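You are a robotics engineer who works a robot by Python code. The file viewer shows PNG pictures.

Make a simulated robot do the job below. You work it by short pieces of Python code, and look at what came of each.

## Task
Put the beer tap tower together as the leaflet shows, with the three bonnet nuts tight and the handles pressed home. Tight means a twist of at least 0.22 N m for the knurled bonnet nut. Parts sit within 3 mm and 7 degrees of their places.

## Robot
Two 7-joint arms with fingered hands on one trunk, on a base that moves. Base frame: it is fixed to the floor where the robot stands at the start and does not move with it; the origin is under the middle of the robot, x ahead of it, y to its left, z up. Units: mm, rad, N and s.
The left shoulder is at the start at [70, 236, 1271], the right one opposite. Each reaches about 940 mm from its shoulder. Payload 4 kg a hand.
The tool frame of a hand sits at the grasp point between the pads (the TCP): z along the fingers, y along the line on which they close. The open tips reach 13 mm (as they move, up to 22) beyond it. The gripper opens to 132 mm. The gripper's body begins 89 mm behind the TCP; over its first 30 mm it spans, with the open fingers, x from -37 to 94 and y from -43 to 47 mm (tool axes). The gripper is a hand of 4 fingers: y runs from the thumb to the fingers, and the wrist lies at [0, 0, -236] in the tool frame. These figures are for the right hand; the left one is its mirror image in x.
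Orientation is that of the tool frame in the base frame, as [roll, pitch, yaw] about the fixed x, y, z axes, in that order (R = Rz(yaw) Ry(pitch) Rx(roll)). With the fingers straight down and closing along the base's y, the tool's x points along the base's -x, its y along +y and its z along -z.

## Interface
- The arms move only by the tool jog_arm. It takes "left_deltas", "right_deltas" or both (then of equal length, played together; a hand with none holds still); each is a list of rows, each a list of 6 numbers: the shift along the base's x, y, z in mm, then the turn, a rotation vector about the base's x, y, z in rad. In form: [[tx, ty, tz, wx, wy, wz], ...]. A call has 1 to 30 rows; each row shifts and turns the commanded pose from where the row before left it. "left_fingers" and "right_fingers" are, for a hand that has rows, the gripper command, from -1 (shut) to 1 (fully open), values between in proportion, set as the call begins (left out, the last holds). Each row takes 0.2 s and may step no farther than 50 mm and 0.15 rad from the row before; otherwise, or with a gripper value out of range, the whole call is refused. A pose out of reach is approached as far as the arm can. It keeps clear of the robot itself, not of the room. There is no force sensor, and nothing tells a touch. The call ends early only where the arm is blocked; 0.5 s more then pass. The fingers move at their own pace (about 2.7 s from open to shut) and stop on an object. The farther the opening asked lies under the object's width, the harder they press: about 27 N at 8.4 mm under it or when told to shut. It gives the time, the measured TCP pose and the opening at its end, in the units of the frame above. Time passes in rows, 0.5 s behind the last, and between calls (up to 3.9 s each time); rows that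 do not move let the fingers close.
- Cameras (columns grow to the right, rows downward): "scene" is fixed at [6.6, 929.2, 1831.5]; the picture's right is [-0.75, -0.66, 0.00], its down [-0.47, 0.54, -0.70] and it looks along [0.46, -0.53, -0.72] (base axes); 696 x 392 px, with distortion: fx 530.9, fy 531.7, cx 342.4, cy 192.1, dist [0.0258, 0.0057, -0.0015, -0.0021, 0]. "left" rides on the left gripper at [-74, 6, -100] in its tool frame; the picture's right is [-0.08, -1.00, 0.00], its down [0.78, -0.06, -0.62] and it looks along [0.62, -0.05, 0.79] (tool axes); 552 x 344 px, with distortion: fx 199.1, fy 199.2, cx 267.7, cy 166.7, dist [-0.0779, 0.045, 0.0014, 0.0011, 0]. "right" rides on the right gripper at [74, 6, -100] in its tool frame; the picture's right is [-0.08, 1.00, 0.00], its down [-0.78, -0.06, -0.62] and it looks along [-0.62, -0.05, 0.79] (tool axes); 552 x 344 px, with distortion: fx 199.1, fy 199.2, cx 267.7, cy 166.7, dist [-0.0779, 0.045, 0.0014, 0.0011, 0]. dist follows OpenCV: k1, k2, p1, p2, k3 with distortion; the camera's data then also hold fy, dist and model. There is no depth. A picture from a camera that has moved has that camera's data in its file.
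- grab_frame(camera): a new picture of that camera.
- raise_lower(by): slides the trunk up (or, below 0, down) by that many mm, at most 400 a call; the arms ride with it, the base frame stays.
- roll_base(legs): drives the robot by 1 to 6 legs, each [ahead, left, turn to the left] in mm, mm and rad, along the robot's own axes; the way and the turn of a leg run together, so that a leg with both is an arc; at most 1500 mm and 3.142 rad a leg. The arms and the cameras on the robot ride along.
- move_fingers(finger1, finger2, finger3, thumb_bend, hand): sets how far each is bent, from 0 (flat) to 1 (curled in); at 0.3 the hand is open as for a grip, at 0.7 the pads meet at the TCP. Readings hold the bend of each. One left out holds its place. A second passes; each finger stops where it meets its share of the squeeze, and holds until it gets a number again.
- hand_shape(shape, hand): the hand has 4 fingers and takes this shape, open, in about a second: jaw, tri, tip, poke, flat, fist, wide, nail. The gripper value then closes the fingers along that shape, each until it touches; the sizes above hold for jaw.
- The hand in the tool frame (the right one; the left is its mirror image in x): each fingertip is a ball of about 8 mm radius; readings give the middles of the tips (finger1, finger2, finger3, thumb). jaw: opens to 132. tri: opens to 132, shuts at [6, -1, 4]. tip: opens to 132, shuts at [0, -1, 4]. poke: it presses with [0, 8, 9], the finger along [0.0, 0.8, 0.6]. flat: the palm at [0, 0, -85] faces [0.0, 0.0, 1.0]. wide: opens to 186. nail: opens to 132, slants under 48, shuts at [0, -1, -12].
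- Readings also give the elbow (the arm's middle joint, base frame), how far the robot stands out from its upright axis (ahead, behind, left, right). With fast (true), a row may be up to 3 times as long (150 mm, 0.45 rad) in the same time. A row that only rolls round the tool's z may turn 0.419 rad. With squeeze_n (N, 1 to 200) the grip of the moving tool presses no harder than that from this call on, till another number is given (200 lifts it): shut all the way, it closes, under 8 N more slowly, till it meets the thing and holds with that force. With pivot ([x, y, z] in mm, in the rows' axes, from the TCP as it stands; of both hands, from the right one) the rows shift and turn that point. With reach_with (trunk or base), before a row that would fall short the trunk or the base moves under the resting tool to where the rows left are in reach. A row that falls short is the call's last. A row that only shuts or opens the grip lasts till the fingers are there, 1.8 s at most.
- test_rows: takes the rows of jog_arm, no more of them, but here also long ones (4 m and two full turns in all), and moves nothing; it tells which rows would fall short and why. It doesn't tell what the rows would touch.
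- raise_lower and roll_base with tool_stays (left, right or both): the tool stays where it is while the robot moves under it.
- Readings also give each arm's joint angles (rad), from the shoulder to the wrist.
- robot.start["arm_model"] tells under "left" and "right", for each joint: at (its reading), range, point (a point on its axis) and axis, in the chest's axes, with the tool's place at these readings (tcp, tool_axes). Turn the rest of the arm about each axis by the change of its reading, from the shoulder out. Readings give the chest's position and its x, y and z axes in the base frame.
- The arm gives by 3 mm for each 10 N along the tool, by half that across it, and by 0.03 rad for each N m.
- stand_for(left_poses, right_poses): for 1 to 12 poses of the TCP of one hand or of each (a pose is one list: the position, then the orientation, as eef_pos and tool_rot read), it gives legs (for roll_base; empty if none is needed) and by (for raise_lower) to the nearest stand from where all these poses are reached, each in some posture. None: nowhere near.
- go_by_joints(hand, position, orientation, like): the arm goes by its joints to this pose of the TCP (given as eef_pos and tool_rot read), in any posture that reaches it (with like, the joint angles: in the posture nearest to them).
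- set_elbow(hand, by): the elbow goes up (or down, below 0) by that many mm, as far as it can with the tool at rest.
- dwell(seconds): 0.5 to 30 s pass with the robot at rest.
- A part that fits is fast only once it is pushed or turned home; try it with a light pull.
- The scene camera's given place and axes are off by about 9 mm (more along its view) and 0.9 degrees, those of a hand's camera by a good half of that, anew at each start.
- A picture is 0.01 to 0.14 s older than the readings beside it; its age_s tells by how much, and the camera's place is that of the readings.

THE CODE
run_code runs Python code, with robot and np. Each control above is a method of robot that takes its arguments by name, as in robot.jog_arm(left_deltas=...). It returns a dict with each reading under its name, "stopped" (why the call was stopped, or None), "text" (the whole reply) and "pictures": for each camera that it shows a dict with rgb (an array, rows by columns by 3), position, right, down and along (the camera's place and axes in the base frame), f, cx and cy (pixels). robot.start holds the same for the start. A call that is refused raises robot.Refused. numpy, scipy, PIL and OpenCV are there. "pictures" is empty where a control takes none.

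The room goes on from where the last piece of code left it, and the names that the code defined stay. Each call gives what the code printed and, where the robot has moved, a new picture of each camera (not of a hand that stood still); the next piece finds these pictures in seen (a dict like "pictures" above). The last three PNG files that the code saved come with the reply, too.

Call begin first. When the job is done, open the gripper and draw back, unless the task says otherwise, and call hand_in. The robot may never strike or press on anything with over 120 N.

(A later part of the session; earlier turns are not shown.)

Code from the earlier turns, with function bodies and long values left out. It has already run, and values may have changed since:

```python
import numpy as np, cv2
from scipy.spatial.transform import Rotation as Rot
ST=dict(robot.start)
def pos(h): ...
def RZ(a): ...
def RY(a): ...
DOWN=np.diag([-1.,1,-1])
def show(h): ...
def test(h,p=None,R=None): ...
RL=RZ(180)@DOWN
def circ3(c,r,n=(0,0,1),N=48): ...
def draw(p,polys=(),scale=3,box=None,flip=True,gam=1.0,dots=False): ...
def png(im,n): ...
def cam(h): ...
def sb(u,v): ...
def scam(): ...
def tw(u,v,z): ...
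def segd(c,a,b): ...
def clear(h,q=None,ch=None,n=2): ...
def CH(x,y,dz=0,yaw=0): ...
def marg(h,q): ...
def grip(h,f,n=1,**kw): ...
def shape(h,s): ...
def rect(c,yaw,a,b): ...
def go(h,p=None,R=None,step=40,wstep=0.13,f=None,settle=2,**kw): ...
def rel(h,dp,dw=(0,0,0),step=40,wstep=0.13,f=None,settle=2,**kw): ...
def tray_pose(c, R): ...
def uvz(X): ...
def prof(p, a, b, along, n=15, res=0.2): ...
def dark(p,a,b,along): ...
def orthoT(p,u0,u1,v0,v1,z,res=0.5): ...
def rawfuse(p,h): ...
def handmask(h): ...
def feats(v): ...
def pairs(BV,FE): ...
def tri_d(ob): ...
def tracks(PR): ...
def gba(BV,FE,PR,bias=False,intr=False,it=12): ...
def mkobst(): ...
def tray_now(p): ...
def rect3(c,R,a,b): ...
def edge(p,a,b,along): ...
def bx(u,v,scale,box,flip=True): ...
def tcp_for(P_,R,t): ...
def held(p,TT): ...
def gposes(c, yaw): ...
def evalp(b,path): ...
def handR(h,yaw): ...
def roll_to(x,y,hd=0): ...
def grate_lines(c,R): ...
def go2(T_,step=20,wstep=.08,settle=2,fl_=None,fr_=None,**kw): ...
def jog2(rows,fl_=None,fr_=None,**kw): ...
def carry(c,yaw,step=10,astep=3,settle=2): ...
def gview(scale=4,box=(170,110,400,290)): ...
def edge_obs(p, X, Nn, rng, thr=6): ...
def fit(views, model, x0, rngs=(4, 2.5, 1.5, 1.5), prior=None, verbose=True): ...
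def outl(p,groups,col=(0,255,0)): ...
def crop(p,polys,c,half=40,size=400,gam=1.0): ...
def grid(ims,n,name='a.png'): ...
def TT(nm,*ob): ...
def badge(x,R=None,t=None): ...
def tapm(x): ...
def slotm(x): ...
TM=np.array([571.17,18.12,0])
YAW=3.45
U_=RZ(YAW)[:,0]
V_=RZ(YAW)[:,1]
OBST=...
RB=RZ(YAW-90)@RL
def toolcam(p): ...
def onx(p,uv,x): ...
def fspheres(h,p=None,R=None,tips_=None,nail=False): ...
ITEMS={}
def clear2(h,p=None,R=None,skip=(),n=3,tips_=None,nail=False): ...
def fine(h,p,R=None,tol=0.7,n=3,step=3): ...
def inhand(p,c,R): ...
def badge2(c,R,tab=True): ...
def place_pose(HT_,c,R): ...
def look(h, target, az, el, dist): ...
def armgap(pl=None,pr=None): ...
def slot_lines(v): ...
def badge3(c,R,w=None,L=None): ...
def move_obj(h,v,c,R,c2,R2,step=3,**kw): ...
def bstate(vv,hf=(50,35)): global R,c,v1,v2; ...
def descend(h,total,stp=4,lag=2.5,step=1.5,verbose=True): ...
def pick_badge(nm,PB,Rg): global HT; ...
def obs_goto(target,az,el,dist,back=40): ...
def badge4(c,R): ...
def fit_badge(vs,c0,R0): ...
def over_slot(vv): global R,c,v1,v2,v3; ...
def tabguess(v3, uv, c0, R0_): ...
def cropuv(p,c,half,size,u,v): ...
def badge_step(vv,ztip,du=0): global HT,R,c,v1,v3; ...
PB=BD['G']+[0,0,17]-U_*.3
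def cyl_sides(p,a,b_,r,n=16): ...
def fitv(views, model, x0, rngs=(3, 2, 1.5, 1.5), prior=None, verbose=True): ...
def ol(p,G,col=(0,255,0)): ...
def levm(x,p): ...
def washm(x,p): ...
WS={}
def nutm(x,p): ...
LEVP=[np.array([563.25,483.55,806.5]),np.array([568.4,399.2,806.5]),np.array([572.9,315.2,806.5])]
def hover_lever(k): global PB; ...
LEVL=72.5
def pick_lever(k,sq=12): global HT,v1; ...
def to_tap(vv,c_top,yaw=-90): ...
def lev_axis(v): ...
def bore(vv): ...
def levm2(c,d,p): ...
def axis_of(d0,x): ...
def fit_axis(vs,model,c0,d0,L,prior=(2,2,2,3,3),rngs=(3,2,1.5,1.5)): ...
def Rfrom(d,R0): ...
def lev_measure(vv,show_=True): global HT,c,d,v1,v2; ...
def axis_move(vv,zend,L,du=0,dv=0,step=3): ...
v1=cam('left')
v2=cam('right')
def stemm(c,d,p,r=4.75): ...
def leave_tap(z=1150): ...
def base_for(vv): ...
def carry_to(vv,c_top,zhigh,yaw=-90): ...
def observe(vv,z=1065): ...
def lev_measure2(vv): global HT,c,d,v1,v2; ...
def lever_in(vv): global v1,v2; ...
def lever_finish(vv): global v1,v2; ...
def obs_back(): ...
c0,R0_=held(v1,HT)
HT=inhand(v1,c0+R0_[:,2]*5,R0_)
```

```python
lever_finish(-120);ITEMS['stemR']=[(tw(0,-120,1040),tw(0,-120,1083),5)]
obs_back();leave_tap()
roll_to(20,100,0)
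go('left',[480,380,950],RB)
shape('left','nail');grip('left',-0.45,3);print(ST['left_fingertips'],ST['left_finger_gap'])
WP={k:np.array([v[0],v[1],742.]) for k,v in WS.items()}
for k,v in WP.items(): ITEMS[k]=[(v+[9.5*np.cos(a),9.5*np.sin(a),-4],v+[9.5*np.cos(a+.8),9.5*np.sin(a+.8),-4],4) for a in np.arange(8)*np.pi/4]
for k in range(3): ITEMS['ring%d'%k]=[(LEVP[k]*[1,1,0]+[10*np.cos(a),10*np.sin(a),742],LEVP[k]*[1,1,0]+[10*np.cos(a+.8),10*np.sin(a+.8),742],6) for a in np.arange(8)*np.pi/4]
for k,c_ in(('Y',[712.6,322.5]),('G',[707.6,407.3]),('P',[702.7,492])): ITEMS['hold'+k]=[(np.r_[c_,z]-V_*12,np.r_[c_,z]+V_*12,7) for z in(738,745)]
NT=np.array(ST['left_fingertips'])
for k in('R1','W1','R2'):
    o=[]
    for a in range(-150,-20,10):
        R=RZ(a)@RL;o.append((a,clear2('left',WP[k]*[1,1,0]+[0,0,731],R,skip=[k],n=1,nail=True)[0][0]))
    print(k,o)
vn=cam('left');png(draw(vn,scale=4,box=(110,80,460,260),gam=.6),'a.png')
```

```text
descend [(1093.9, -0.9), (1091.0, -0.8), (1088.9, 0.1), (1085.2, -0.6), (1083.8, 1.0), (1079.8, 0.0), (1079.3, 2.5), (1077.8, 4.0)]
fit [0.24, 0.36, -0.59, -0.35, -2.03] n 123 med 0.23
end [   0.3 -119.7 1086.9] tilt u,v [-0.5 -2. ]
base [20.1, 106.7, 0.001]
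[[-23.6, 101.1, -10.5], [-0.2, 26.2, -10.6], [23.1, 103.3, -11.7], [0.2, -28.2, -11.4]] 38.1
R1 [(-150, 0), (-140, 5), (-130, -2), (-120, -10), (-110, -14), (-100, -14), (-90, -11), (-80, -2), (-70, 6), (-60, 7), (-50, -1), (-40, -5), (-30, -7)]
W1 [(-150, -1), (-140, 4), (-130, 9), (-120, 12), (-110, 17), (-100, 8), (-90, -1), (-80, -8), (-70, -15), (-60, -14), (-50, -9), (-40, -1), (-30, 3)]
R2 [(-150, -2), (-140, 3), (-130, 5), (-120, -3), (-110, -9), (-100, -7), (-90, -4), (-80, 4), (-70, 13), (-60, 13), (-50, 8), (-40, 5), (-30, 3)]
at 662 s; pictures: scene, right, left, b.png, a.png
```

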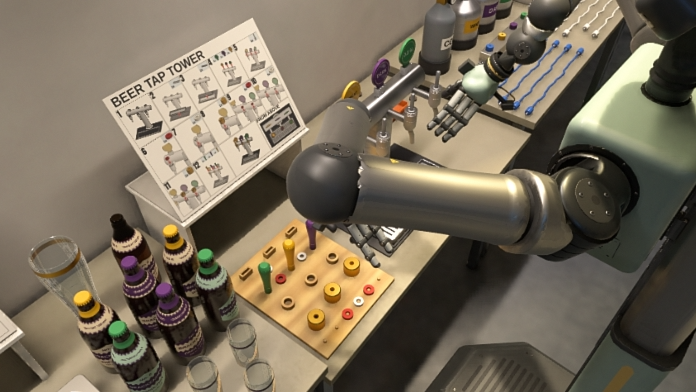

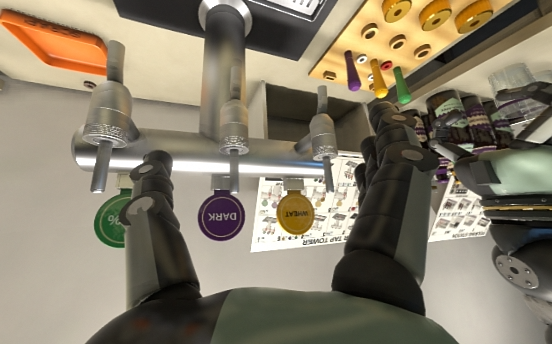

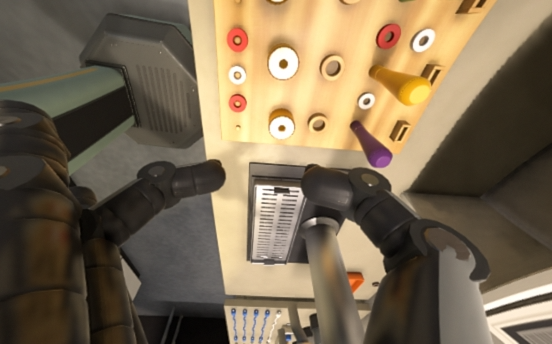

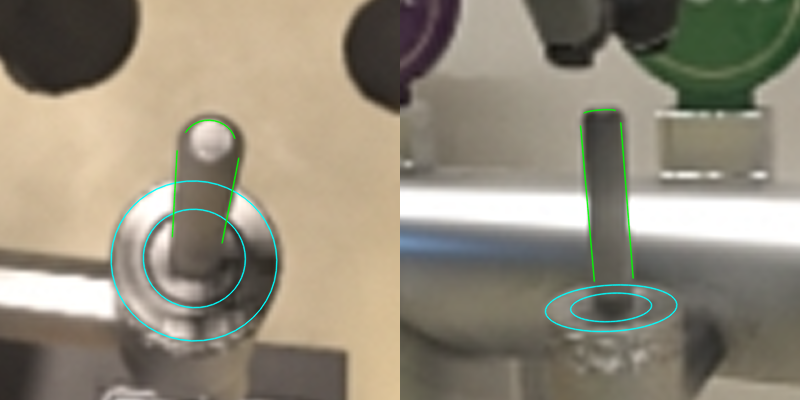

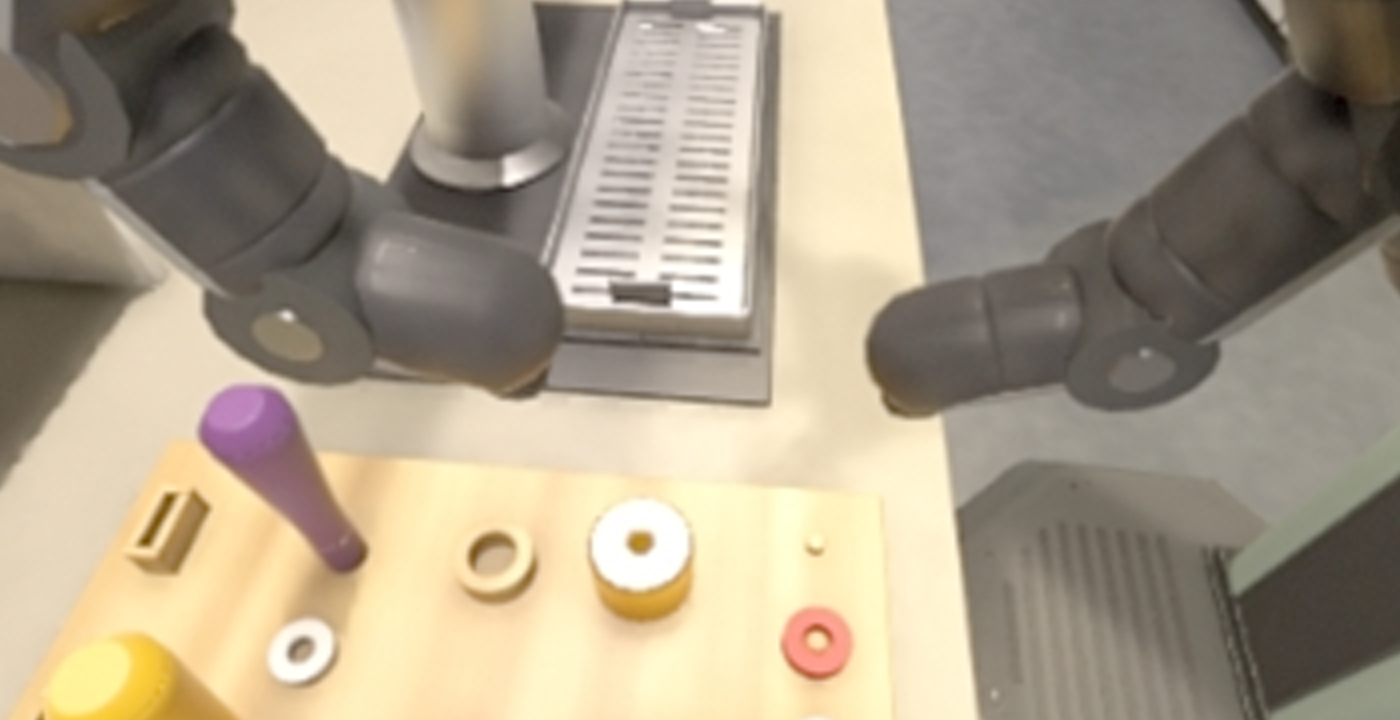

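```python
WR={'R':13.5,'W':12.2}
def wash_model(c,d,p,Ro,full=True):
    # c: centre of the top face; d: axis pointing down
    def mk(p_,X):
        if p_['h']!='left': return np.ones(len(X),bool)
        return np.ones(len(X),bool)
    return [('hull',np.vstack([circ3(c+d*.6,Ro,d,60)[:-1],circ3(c+d*7.4,Ro,d,60)[:-1]])),circ3(c,5.5,d,30)]
DN=np.array([0,0,-1.])
def hover_washer(k,yaw,R=None):
    global PB,RW,v
    RW=RZ(yaw)@RL if R is None else R
    PB=np.r_[WP[k][:2],732]-RW@[0,-1.0,0]
    go('left',PB+[0,0,90],RW,step=25);v=fine('left',PB+[0,0,22],RW,step=12)
    Ro=WR[k[0]]
    mod=(lambda x,p:wash_model(np.r_[x,742.],DN,p,Ro)) if k[0]=='R' else (lambda x,p:[circ3(np.r_[x,742.],Ro-.2),circ3(np.r_[x,742.],5.4,N=30)])
    x=fitv([v],mod,WP[k][:2],prior=[2,2]);print('shift',x-WP[k][:2])
    png(crop(v,ol(v,mod(x,v)),WP[k],60,500),'a.png')
    WP[k][:2]=(x+WP[k][:2])/2;PB=np.r_[WP[k][:2],732]-RW@[0,-1.0,0]
hover_washer('R2',-66)
```

```text
fit [442.5, 327.97] n 95 med 0.15
shift [-0.4 -0.4]
at 666 s; pictures: scene, left, a.png
```

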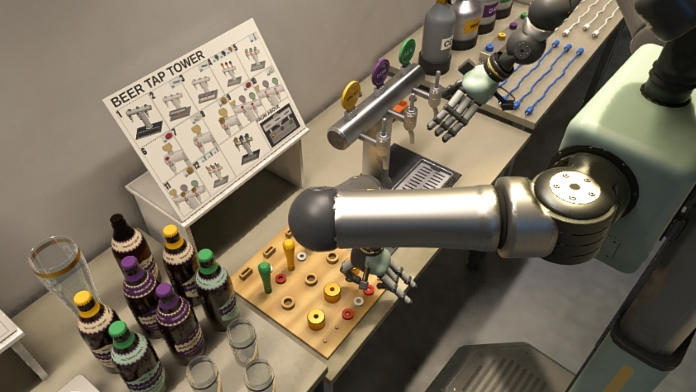

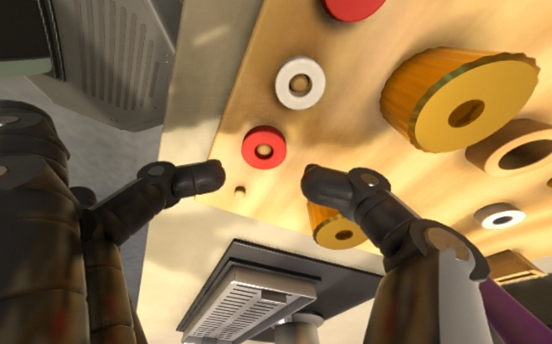

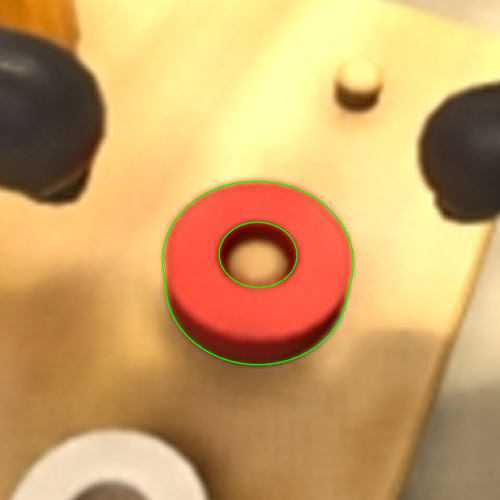

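```python
def pick_washer(k,sq=5):
    global HT,v0,v1
    fine('left',PB+[0,0,5],RW,tol=.6,step=6)
    z=descend('left',9,stp=1.5,lag=1.4)
    v0=cam('left')
    grip('left',-1,3,squeeze_n=sq);show('left');print(ST['left_fingertips'])
    vv=cam('left');HT=inhand(vv,WP[k],np.eye(3))
    rel('left',[0,0,24],step=8);v1=cam('left');show('left');print(ST['left_fingertips'])
    grid([crop(p,[] if p is v0 else ol(p,wash_model(held(p,HT)[0],-held(p,HT)[1][:,2],p,WR[k[0]])),held(p,HT)[0],60,450) for p in(v0,vv,v1)],3)
pick_washer('R2')
```

```text
descend [(735.1, -0.6), (733.9, -0.3), (732.0, -0.7), (730.7, -0.5), (728.6, -1.1), (727.5, -0.7)]
left pos [442.8 326.9 727.3] rot [180.   -0.1 -65.9] gap 23.8 q [1.447, 0.689, -2.196, 1.854, -0.906, -0.278, -0.047] elb [373.4, 540.8, 1217.4] t 673.3
[[-23.0, 95.3, -6.2], [-0.1, 18.7, -11.7], [22.9, 94.5, -5.0], [0.4, -22.1, -13.4]]
left pos [441.3 326.6 750. ] rot [179.9  -0.1 -65.9] gap 22.3 q [1.491, 0.714, -2.178, 1.909, -0.953, -0.265, -0.017] elb [369.1, 545.7, 1228.3] t 674.4
[[-23.1, 89.3, -1.8], [0.2, 18.8, -11.1], [22.9, 89.6, -2.7], [0.4, -22.1, -13.4]]
at 674 s; pictures: scene, left, a.png
```

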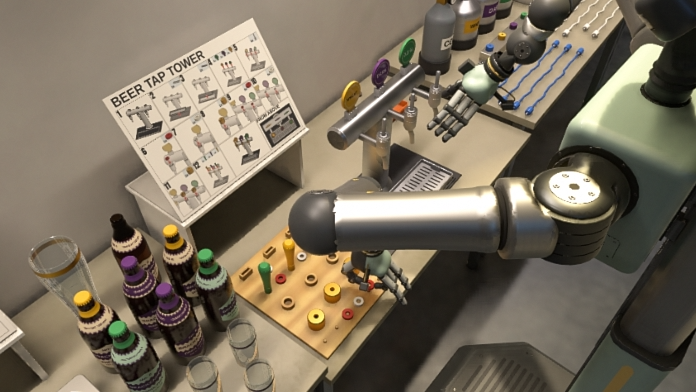

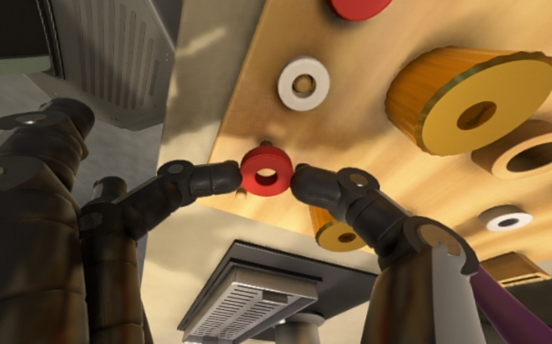

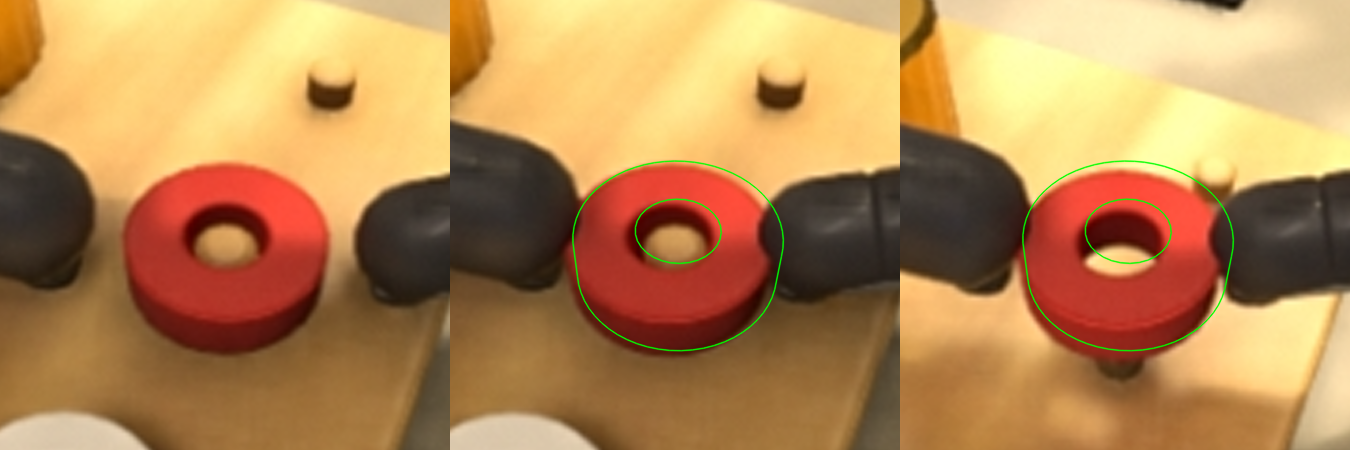

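```python
ITEMS.pop('R2')
STEM={120:tw(0,120,1087.2),0:tw(-.5,0,1087),-120:tw(0,-120,1087)}
def held_to(vv,c_top,zhigh):
    # keeps the held part upright; the hand ends with its camera on the left
    go('left',np.r_[pos('left')[:2],880],step=20,settle=0)
    Rh=HT[1].T;yaw0=np.degrees(np.arctan2(*(Rh@[1,0,0])[[1,0]]))
    p,R=place_pose(HT,c_top,RZ(YAW-90-yaw0))
    go('left',[500,320,950],step=25,settle=0)
    go('left',[520,300,zhigh],R,step=30,wstep=.12,settle=0)
    base_for(vv)
    go('left',np.r_[p[:2],zhigh],R,step=30,settle=0);go('left',p,R,step=12);show('left');print(clear2('left',nail=True))
held_to(120,STEM[120]+[0,0,8+12],1135)
v2=observe(120,1080);v1=cam('left');c,d=lev_axis(v1)
grid([crop(p,ol(p,wash_model(c,d,p,13.5))+ol(p,stemm(STEM[120],DN,p,4.55),(0,255,255)),STEM[120],hf,700) for p,hf in((v1,55),(v2,32))],2)
```

```text
left pos [ 562.1  137.4 1092.1] rot [-179.9    0.1  -86.4] gap 22.3 q [2.206, 0.169, -2.066, 1.6, -1.176, 0.606, -0.11] elb [380.5, 369.9, 1466.2] t 683.6
[(16, 'f2', 'stemL'), (17, 'f4', 'stemL'), (22, 'f4', 'bY')]
obs (-2, 'f3', 'f3') [(68, 'f4', 'stemM')]
at 686 s; pictures: scene, right, left, a.png
```

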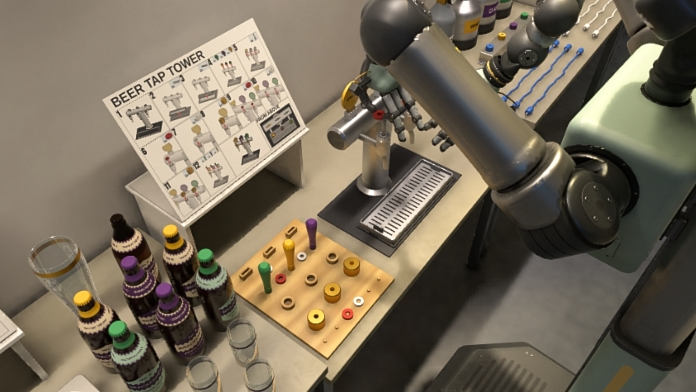

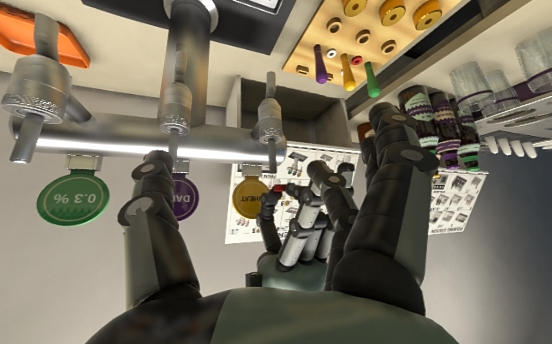

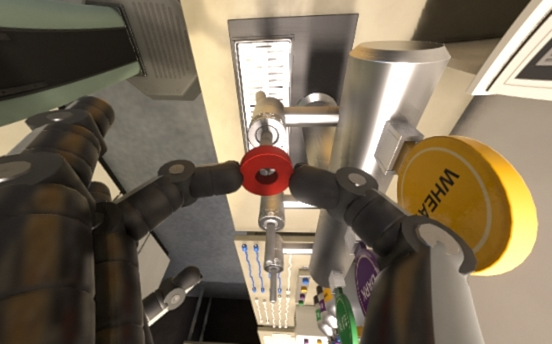

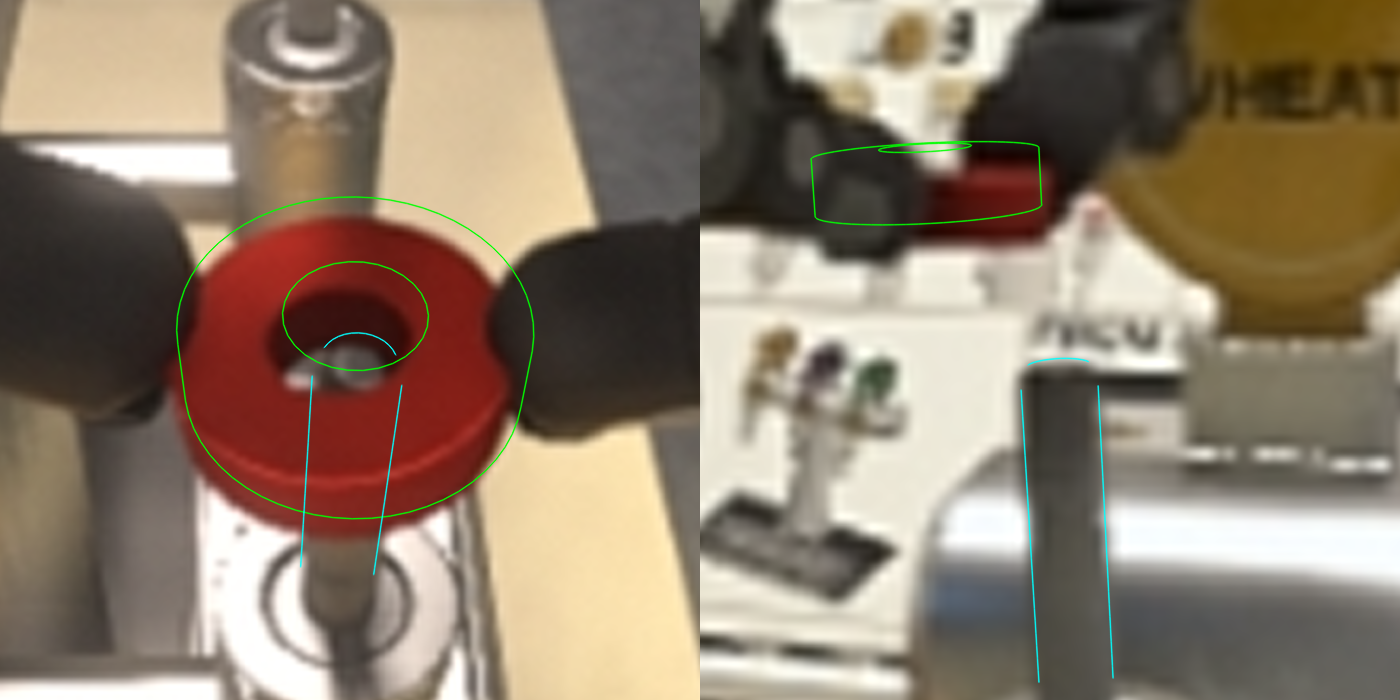

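```python
show('left');show('right');print(ST['left_fingertips'],ST['right_fingertips'])
rel('right',[-5,-35,-20],step=10);show('left');print(armgap())
v1=cam('left');v2=cam('right');c,d=lev_axis(v1);print(uvz(c))
grid([crop(p,ol(p,wash_model(c,d,p,13.5))+ol(p,stemm(STEM[120],DN,p,4.55),(0,255,255)),STEM[120],hf,500) for p,hf in((v1,55),(v2,32))],2)
```

```text
left pos [ 564.4  153.2 1097.8] rot [177.6  -0.9 -93.4] gap 21.5 q [2.222, 0.187, -2.107, 1.567, -1.173, 0.681, -0.29] elb [380.4, 378.4, 1466.8] t 685.9
right pos [ 455.1   78.8 1104.9] rot [-179.9   36.4 -152. ] gap 130.0 q [2.166, 0.483, -1.724, 2.505, -1.211, -0.227, 1.562] elb [361.7, -265.3, 1444.9] t 685.9
[[-22.9, 82.3, 1.7], [0.2, 18.8, -11.1], [22.7, 97.0, -8.0], [0.5, -22.8, -11.9]] [[22.9, 73.6, 4.7], [-0.2, 73.9, 5.4], [-22.6, 38.7, 12.1], [-0.3, -76.0, 4.0]]
NOTE: ['right hand out of reach, approached as far as the arm can: row 4 (row 4: joint 4, 5 at its end (1 is at the shoulder); short by 9.0 mm and 0.0 rad)']
left pos [ 560.9  150.5 1094.6] rot [178.6  -0.2 -92.7] gap 21.5 q [2.213, 0.183, -2.096, 1.595, -1.169, 0.641, -0.246] elb [378.1, 377.0, 1472.2] t 687.3
(-5, 'f3', 'f3')
[  -1.   133.8 1109.4]
at 687 s; pictures: scene, right, left, a.png
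```

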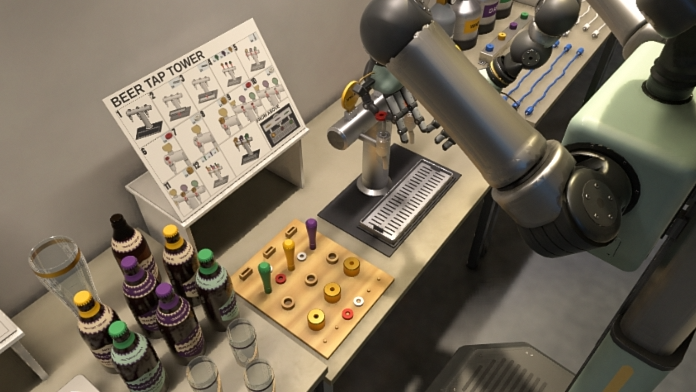

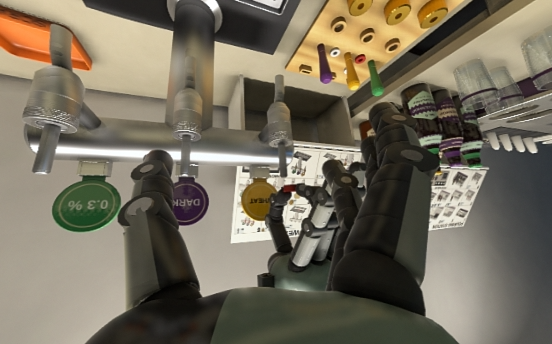

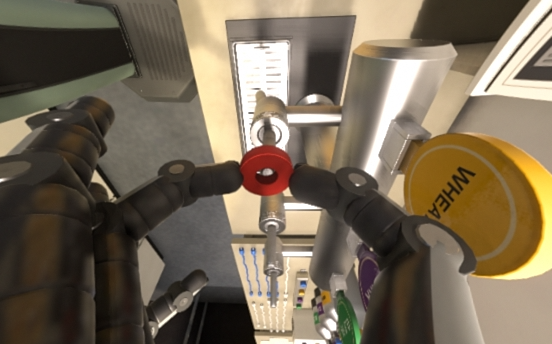

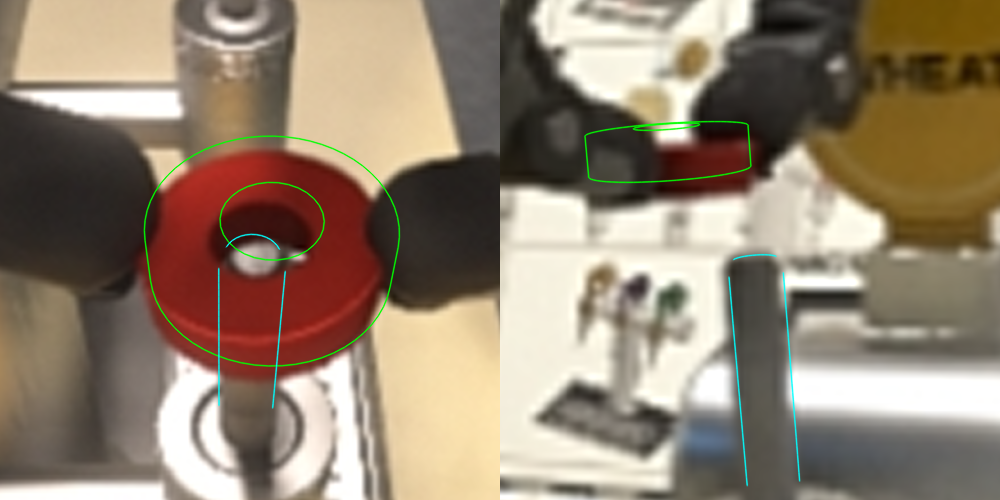

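```python
print(ST['left_fingertips'],ST['right_fingertips']);show('right')
for h in('left','right'):
    print(h,[np.round(c_).tolist() for nm,c_,r in fspheres(h) if nm=='f3'][::3])
test('right',pos('right')+[0,-45,-45])
test('right',pos('right')+[0,-45,-45],RZ(YAW+24)@RY(-28)@DOWN)
```

```text
[[-22.9, 82.3, 1.7], [0.2, 18.8, -11.1], [23.8, 99.6, -8.3], [0.5, -22.8, -11.9]] [[22.9, 73.6, 4.7], [-0.2, 73.9, 5.4], [-23.2, 50.4, 11.1], [-0.3, -76.0, 4.0]]
right pos [ 457.    64.9 1098.8] rot [ 179.2   37.5 -152.5] gap 130.9 q [1.852, 0.557, -1.457, 2.536, -1.471, -0.305, 1.513] elb [388.7, -289.5, 1362.1] t 687.3
left [[461.0, 131.0, 1105.0], [475.0, 131.0, 1125.0], [499.0, 130.0, 1153.0]]
right [[456.0, 121.0, 1105.0], [441.0, 120.0, 1123.0], [419.0, 114.0, 1151.0]]
right hand would fall short: row 1 (row 1: joint 4, 5 at its end (1 is at the shoulder); short by 59.0 mm and 0.0 rad; the last pose is in reach with the trunk moved by 100.0 mm; with reach_with the robot looks for a place from which the rows are in reach)
right fingertips at the last pose, as now bent (base frame): [[412.0, 91.0, 1042.0], [428.0, 99.0, 1057.0], [458.0, 89.0, 1066.0], [497.0, -34.0, 1053.0]]
every row is in reach
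right fingertips at the last pose, as now bent (base frame): [[410.0, 90.0, 1044.0], [428.0, 99.0, 1055.0], [459.0, 89.0, 1061.0], [496.0, -35.0, 1053.0]]
at 687 s; pictures: scene
```

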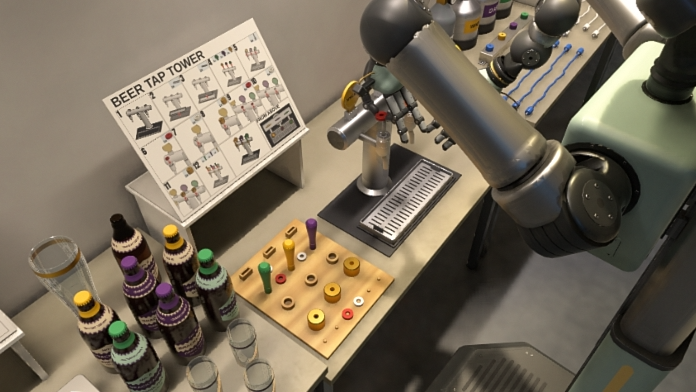

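```python
import inspect
print(pos('left'),pos('right'))
```

```text
[ 560.9  150.5 1094.6] [ 457.    64.9 1098.8]
at 687 s; pictures: none, as the robot has not moved
```

```python
print(armgap())
go('right',pos('right')+[0,-45,-45],RZ(YAW+24)@RY(-28)@DOWN,step=8,wstep=.05,settle=3)
show('left');show('right');print(armgap());print(ST['left_fingertips'],ST['right_fingertips'])
vl=cam('left');vr=cam('right')
png(np.vstack([vl['rgb'],vr['rgb']]),'a.png')
```

```text
(-5, 'f3', 'f3')
left pos [ 561.   137.3 1093.5] rot [-179.9    0.4  -86.3] gap 21.5 q [2.208, 0.162, -2.068, 1.595, -1.183, 0.611, -0.112] elb [383.1, 368.8, 1462.4] t 690.2
right pos [ 460.    31.9 1057.6] rot [ 178.6   29.  -153.6] gap 131.8 q [2.007, 0.644, -1.749, 2.48, -1.229, -0.216, 1.368] elb [362.3, -317.0, 1390.1] t 690.2
(19, 'f3', 'f3')
[[-23.1, 90.7, -2.9], [0.2, 18.8, -11.1], [24.0, 90.5, -4.3], [0.5, -22.8, -11.9]] [[22.9, 73.6, 4.7], [-0.2, 73.9, 5.4], [-22.6, 73.9, 5.9], [0.2, -76.8, 2.9]]
at 690 s; pictures: scene, right, left, a.png
```

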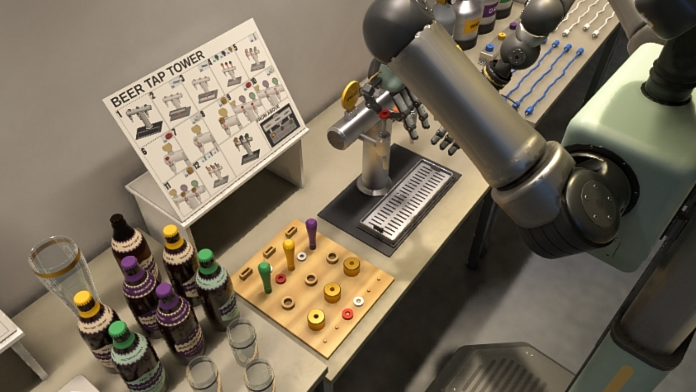

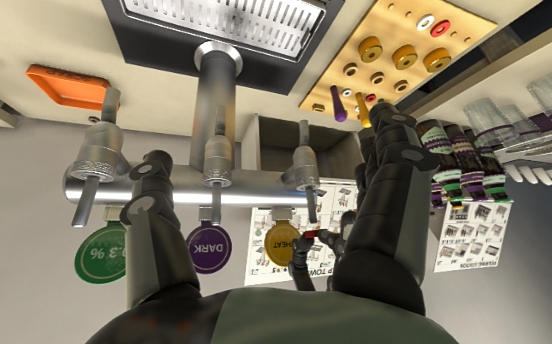

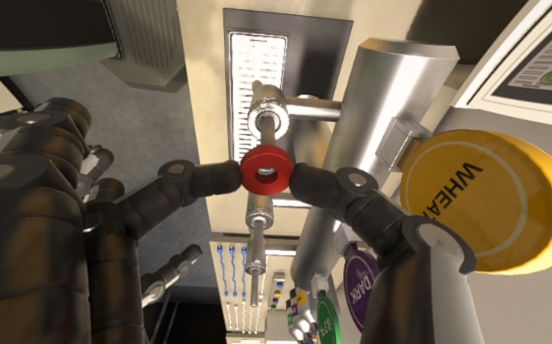

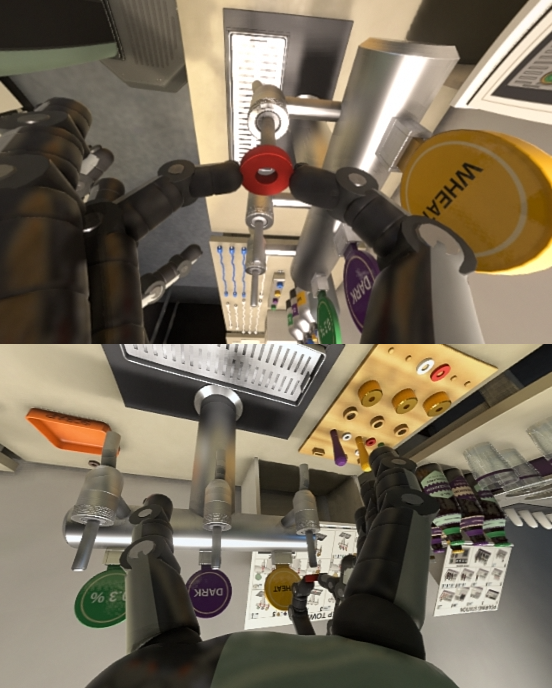

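```python
c,R=held(vl,HT);print(uvz(c),R[:,2]);print(STEM)
c1,d1=fit_axis([vl,vr],lambda c,d,p:wash_model(c,d,p,13.5),c,-R[:,2],8,prior=(3,3,3,4,4))
st=STEM[120]
def stem_ol(p,vv):
    s=STEM[vv]
    return ol(p,stemm(s[0],s[1],p,4.55),(0,255,255))
grid([crop(p,ol(p,wash_model(c1,d1,p,13.5))+stem_ol(p,120),c1-[0,0,12],40,520) for p in (vl,vr)]+[crop(p,[],c1-[0,0,12],40,520) for p in (vl,vr)],2)
```

```text
[  -2.3  121.5 1107.4] [-0. -0.  1.]
{120: array([ 563.9,  137.9, 1087.2]), 0: array([ 570.7,   18.1, 1087. ]), -120: array([ 578.4, -101.7, 1087. ])}
fit [0.39, -1.27, -4.0, 1.91, -1.02] n 150 med 0.24
end [  -1.7  120.1 1095.4] tilt u,v [ 2.  -0.7]
Traceback (most recent call last):
  File "code112", line 7, in <module>
    grid([crop(p,ol(p,wash_model(c1,d1,p,13.5))+stem_ol(p,120),c1-[0,0,12],40,520) for p in (vl,vr)]+[crop(p,[],c1-[0,0,12],40,520) for p in (vl,vr)],2)
                                                ~~~~~~~^^^^^^^
  File "code112", line 6, in stem_ol
    return ol(p,stemm(s[0],s[1],p,4.55),(0,255,255))
                ~~~~~^^^^^^^^^^^^^^^^^^
  File "code97", line 8, in stemm
    e=p['position']-c;e=e-d*(e@d);e/=np.linalg.norm(e);f=np.cross(d,e);t=np.linspace(np.pi-1.2,np.pi+1.2,14)
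                             ~^~
ValueError: matmul: Input operand 1 does not have enough dimensions (has 0, gufunc core with signature (n?,k),(k,m?)->(n?,m?) requires 1)
at 690 s; pictures: none, as the robot has not moved
```

```python
def stem_ol(p,vv): return ol(p,stemm(STEM[vv],DN,p,4.55),(0,255,255))
grid([crop(p,ol(p,wash_model(c1,d1,p,13.5))+stem_ol(p,120),c1-[0,0,12],40,520) for p in (vl,vr)]+[crop(p,[],c1-[0,0,12],40,520) for p in (vl,vr)],2)
cs,ds=fit_axis([vl,vr],lambda c,d,p:stemm(c,d,p,4.55),STEM[120],DN,0,prior=(2,2,1,1,1))
```

```text
fit [-1.17, -1.0, -0.31, 1.46, 1.68] n 101 med 0.18
end [  -1.2  119.1 1086.9] tilt u,v [1.6 1.6]
at 690 s; pictures: a.png
```

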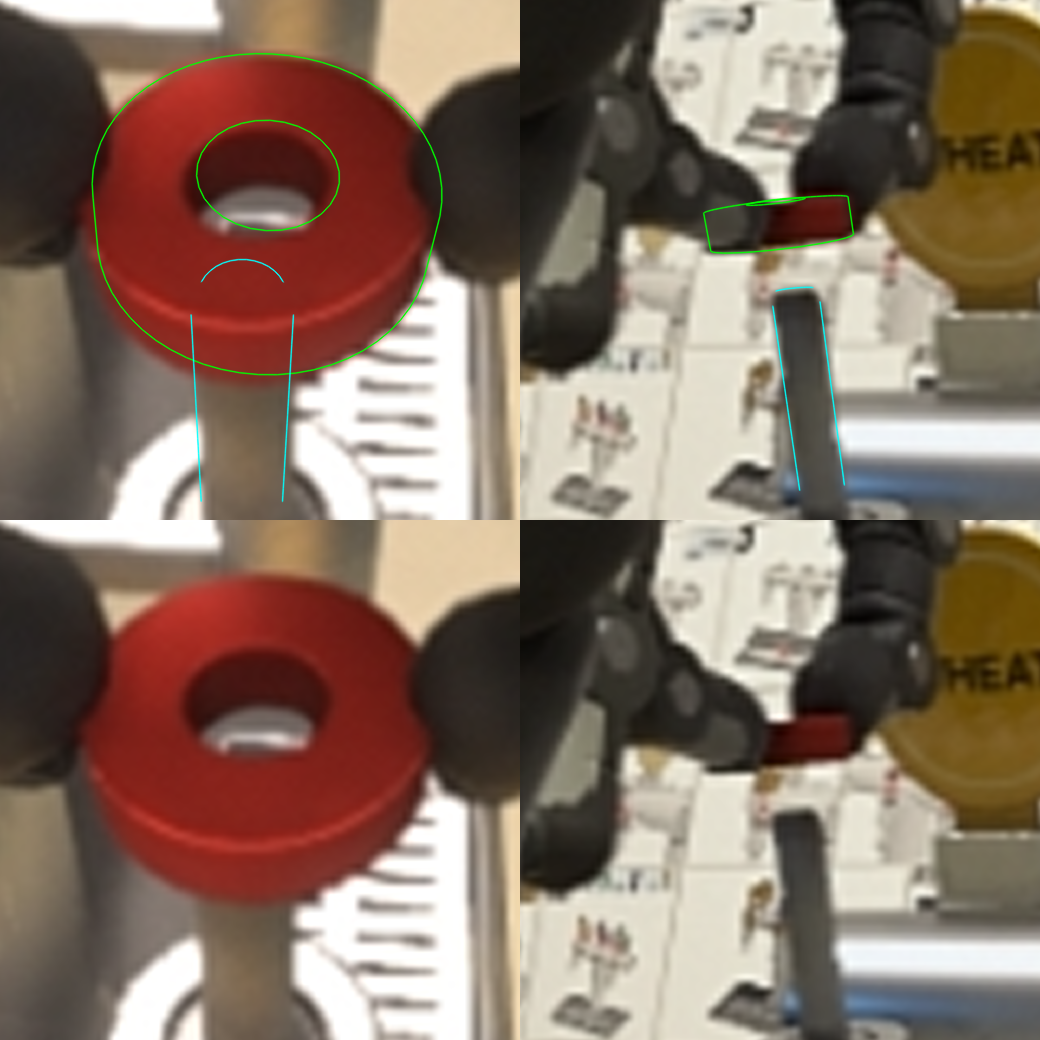

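```python
def wm2(c,d,p,Ro):
    G=wash_model(c,d,p,Ro)
    return G
c1,d1=fit_axis([vl,vr],lambda c,d,p:wm2(c,d,p,13.5),c1+U_*.8+V_*.8,DN,8,prior=(3,3,3,4,4),rngs=(3,3,2,1.5,1.5))
grid([crop(p,ol(p,wash_model(c1,d1,p,13.5))+ol(p,stemm(cs,ds,p,4.55),(0,255,255)),c1-[0,0,12],40,520) for p in (vl,vr)],2)
```

```text
fit [-0.06, -0.07, -0.17, 1.38, -2.22] n 167 med 0.27
end [  -1.1  120.6 1095.3] tilt u,v [ 1.2 -2.3]
at 690 s; pictures: a.png
```

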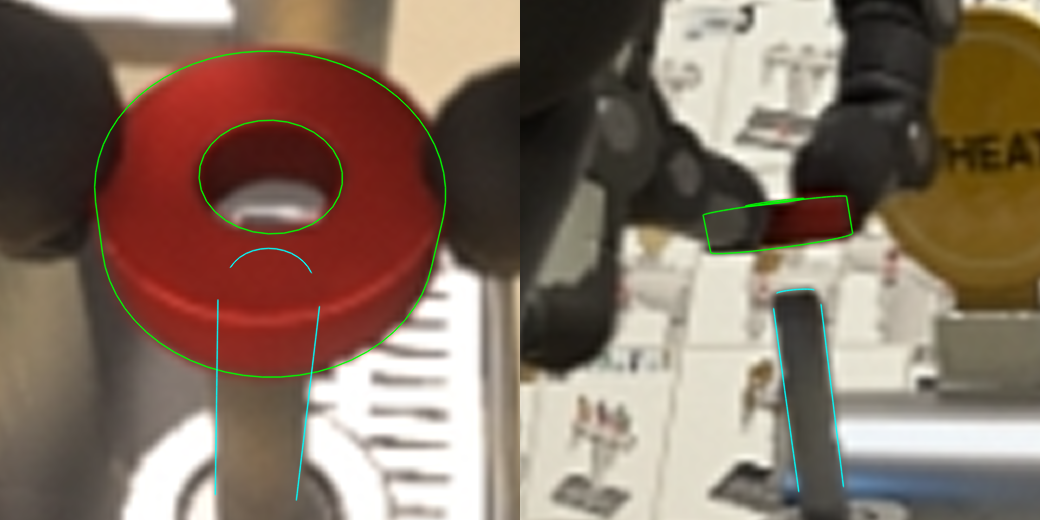

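```python
HT=inhand(vl,c1,Rfrom(d1,np.eye(3)) if False else Rot.from_rotvec(np.cross(DN,d1)).as_matrix())
c,R=held(vl,HT)
move_obj('left',vl,c,R,np.r_[cs[:2],1089.5+8]+V_*.3,np.eye(3),step=2)
def check_w(Ro,vv,views=('left','right'),st=None):
    global c1,d1,cs,ds,VS,vl
    VS=[cam(h) for h in views];vl=VS[0];c,R=held(vl,HT)
    c1,d1=fit_axis(VS,lambda c,d,p:wash_model(c,d,p,Ro),c,-R[:,2],8,prior=(2,2,2,3,3),rngs=(3,3,2,1.5,1.5))
    cs,ds=fit_axis(VS,lambda c,d,p:stemm(c,d,p,4.55),STEM[vv] if st is None else st,DN,0,prior=(2,2,1,1,1))
    grid([crop(p,ol(p,wash_model(c1,d1,p,Ro))+ol(p,stemm(cs,ds,p,4.55),(0,255,255)),c1-[0,0,12],40,480) for p in VS]+[crop(p,[],c1-[0,0,12],40,480) for p in VS],len(VS))
check_w(13.5,120,st=cs);print(armgap())
```

```text
fit [0.02, -0.06, -0.01, -2.34, 0.28] n 173 med 0.26
end [  -0.1  119.6 1089.8] tilt u,v [-2.3  0.1]
fit [-0.09, -0.49, 0.14, 3.41, 4.14] n 100 med 0.19
end [  -1.4  118.6 1087. ] tilt u,v [3.6 3.9]
(18, 'f3', 'f3')
at 691 s; pictures: scene, left, a.png
```

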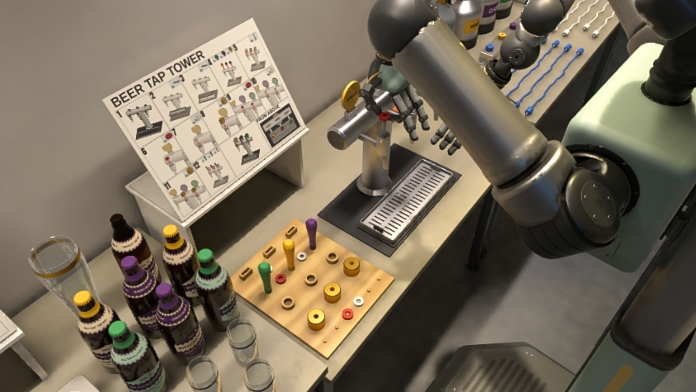

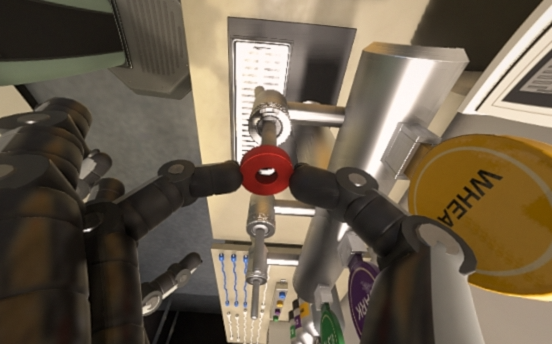

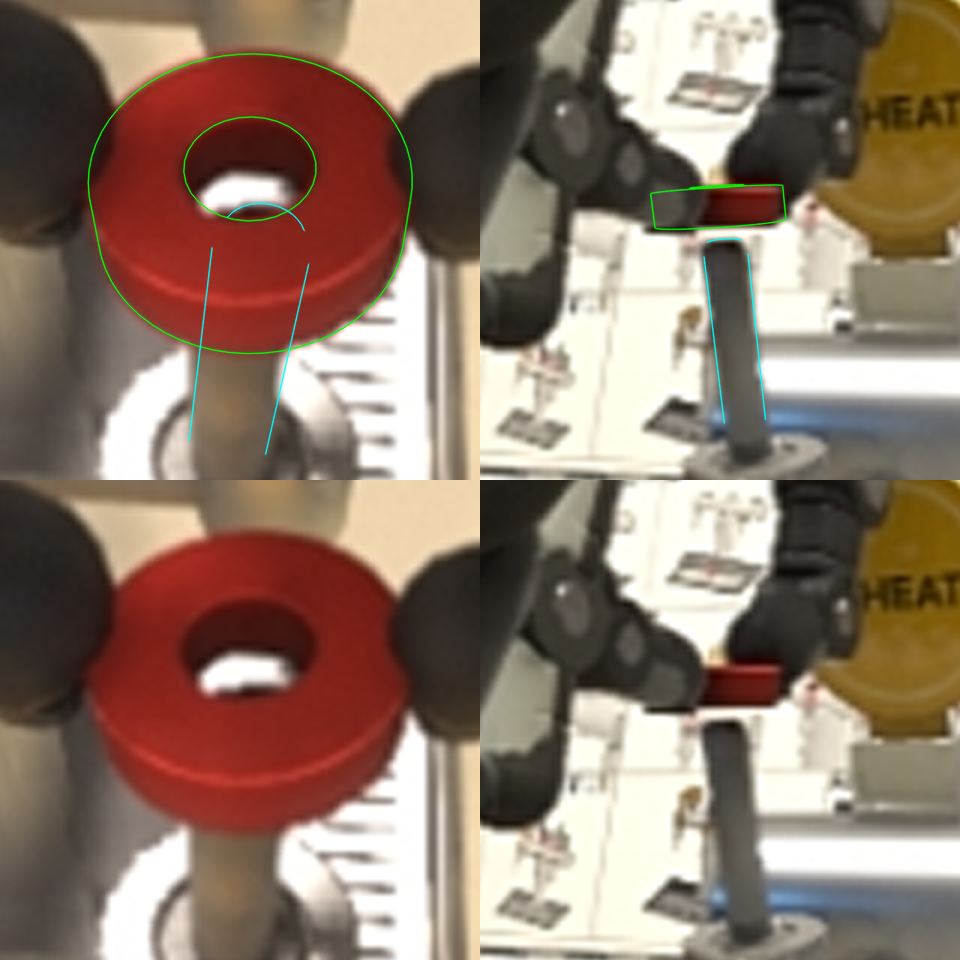

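```python
rel('left',-U_*.4-V_*.3+[0,0,-3],step=1)
a=[cam('left'),cam('right')]
rel('left',[0,0,-3],step=1)
b=[cam('left'),cam('right')]
c,R=held(b[0],HT);print(uvz(c));show('left');print(armgap())
grid([crop(p,[],c-[0,0,10],40,480) for p in a+b],2)
```

```text
[  -1.7  118.6 1091.7]
left pos [ 560.3  136.2 1081.7] rot [179.1   2.3 -86.8] gap 21.3 q [2.189, 0.119, -2.087, 1.557, -1.197, 0.628, -0.129] elb [385.1, 351.8, 1458.5] t 693.8
(15, 'f3', 'f3')
at 694 s; pictures: scene, left, a.png
```

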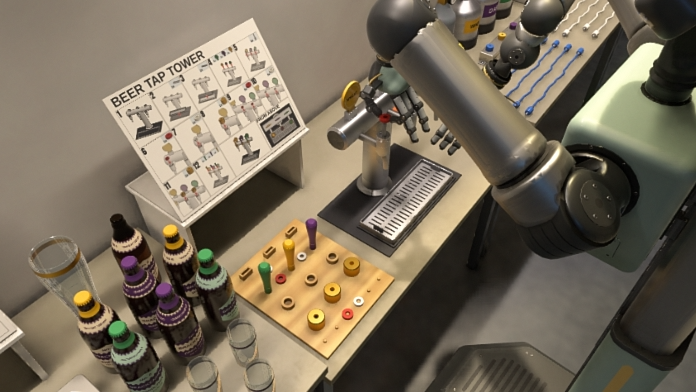

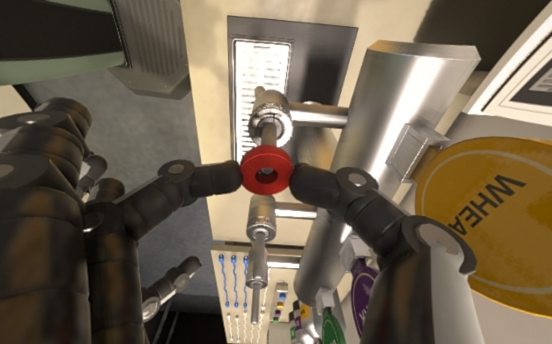

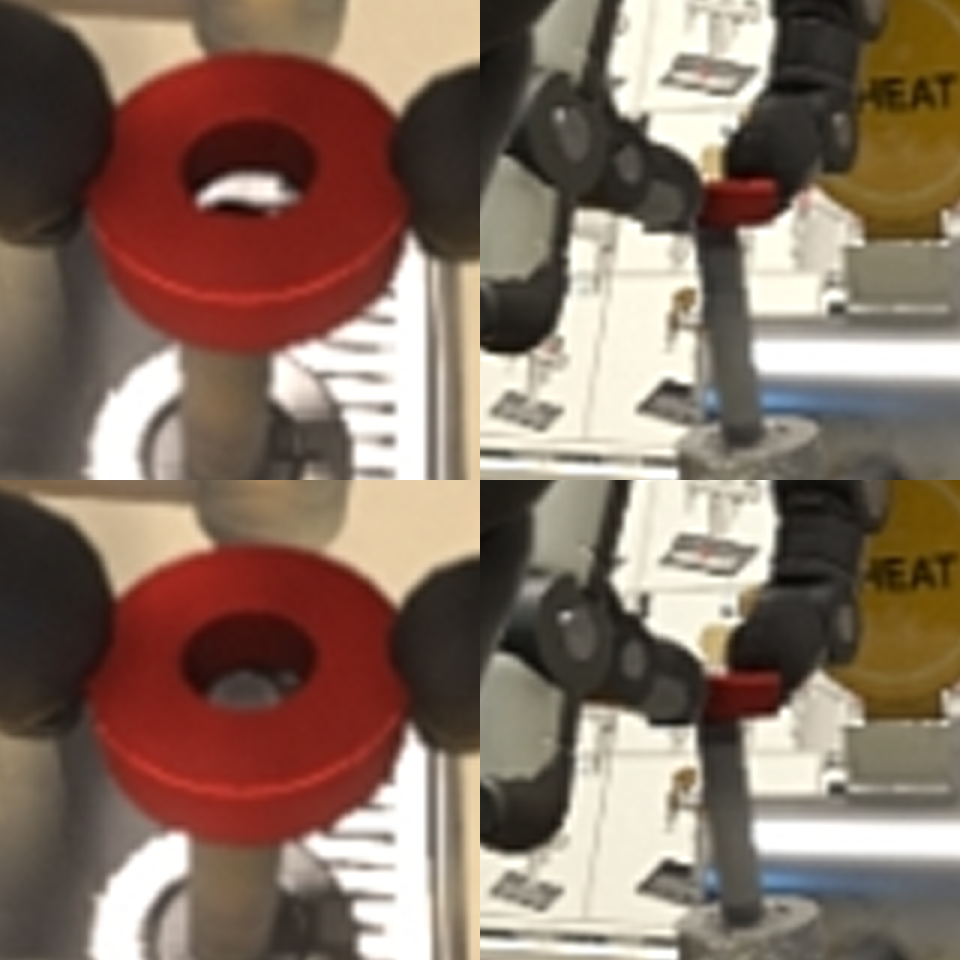

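```python
print([(o[0],uvz(o[1]),uvz(o[2]),o[3]) for o in OBST if np.linalg.norm(o[1][:2]-np.array(TM)[:2])<300])
pR,RR=look('right',tw(0,120,1050),YAW+35,8,290);print(pR)
test('right',pR,RR)
pl=pos('left');print(clear2('left',pl+[0,0,-43],nail=True,n=5));print(clear2('right',pR,RR))
```

```text
[('bar', array([  95., -150., 1018.]), array([  95.,  150., 1018.]), 36), ('barR', array([  95., -172., 1018.]), array([  95., -150., 1018.]), 36), ('barL', array([  95.,  150., 1018.]), array([  95.,  172., 1018.]), 36), ('col', array([ 95.,  -0., 724.]), array([  95.,   -0., 1016.]), 34), ('tapL', array([  0., 120., 985.]), array([   0.,  120., 1030.]), 17), ('spoutL', array([ -3., 120., 975.]), array([-14., 120., 942.]), 7), ('shankL', array([   0.,  120., 1005.]), array([  95.,  120., 1005.]), 10), ('slotL', array([  95.,  110., 1058.]), array([  95.,  130., 1058.]), 12), ('tapM', array([  0.,   0., 985.]), array([   0.,    0., 1030.]), 17), ('spoutM', array([ -3.,  -0., 975.]), array([-14.,  -0., 942.]), 7), ('shankM', array([   0.,    0., 1005.]), array([  95.,   -0., 1005.]), 10), ('slotM', array([  95.,  -10., 1058.]), array([  95.,   10., 1058.]), 12), ('tapR', array([  -0., -120.,  985.]), array([  -0., -120., 1030.]), 17), ('spoutR', array([  -3., -120.,  975.]), array([ -14., -120.,  942.]), 7), ('shankR', array([  -0., -120., 1005.]), array([  95., -120., 1005.]), 10), ('slotR', array([  95., -130., 1058.]), array([  95., -110., 1058.]), 12)]
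[ 438.3   44.2 1066.4]
right hand would fall short: row 1 (row 1: joint 4 at its end (1 is at the shoulder); short by 21.0 mm and 0.244 rad; the last pose is in reach with the trunk moved by 150.0 mm; with reach_with the robot looks for a place from which the rows are in reach)
right fingertips at the last pose, as now bent (base frame): [[382.0, 95.0, 1047.0], [395.0, 105.0, 1063.0], [409.0, 116.0, 1078.0], [487.0, -13.0, 1064.0]]
[(3, 'f4', 'tapL'), (5, 'f2', 'tapL'), (6, 'f4', 'stemL'), (9, 'f2', 'stemL'), (22, 'f4', 'bar')]
[(71, 'f4', 'tapM'), (77, 'f4', 'stemM'), (90, 'f4', 'shankM')]
at 694 s; pictures: scene
```

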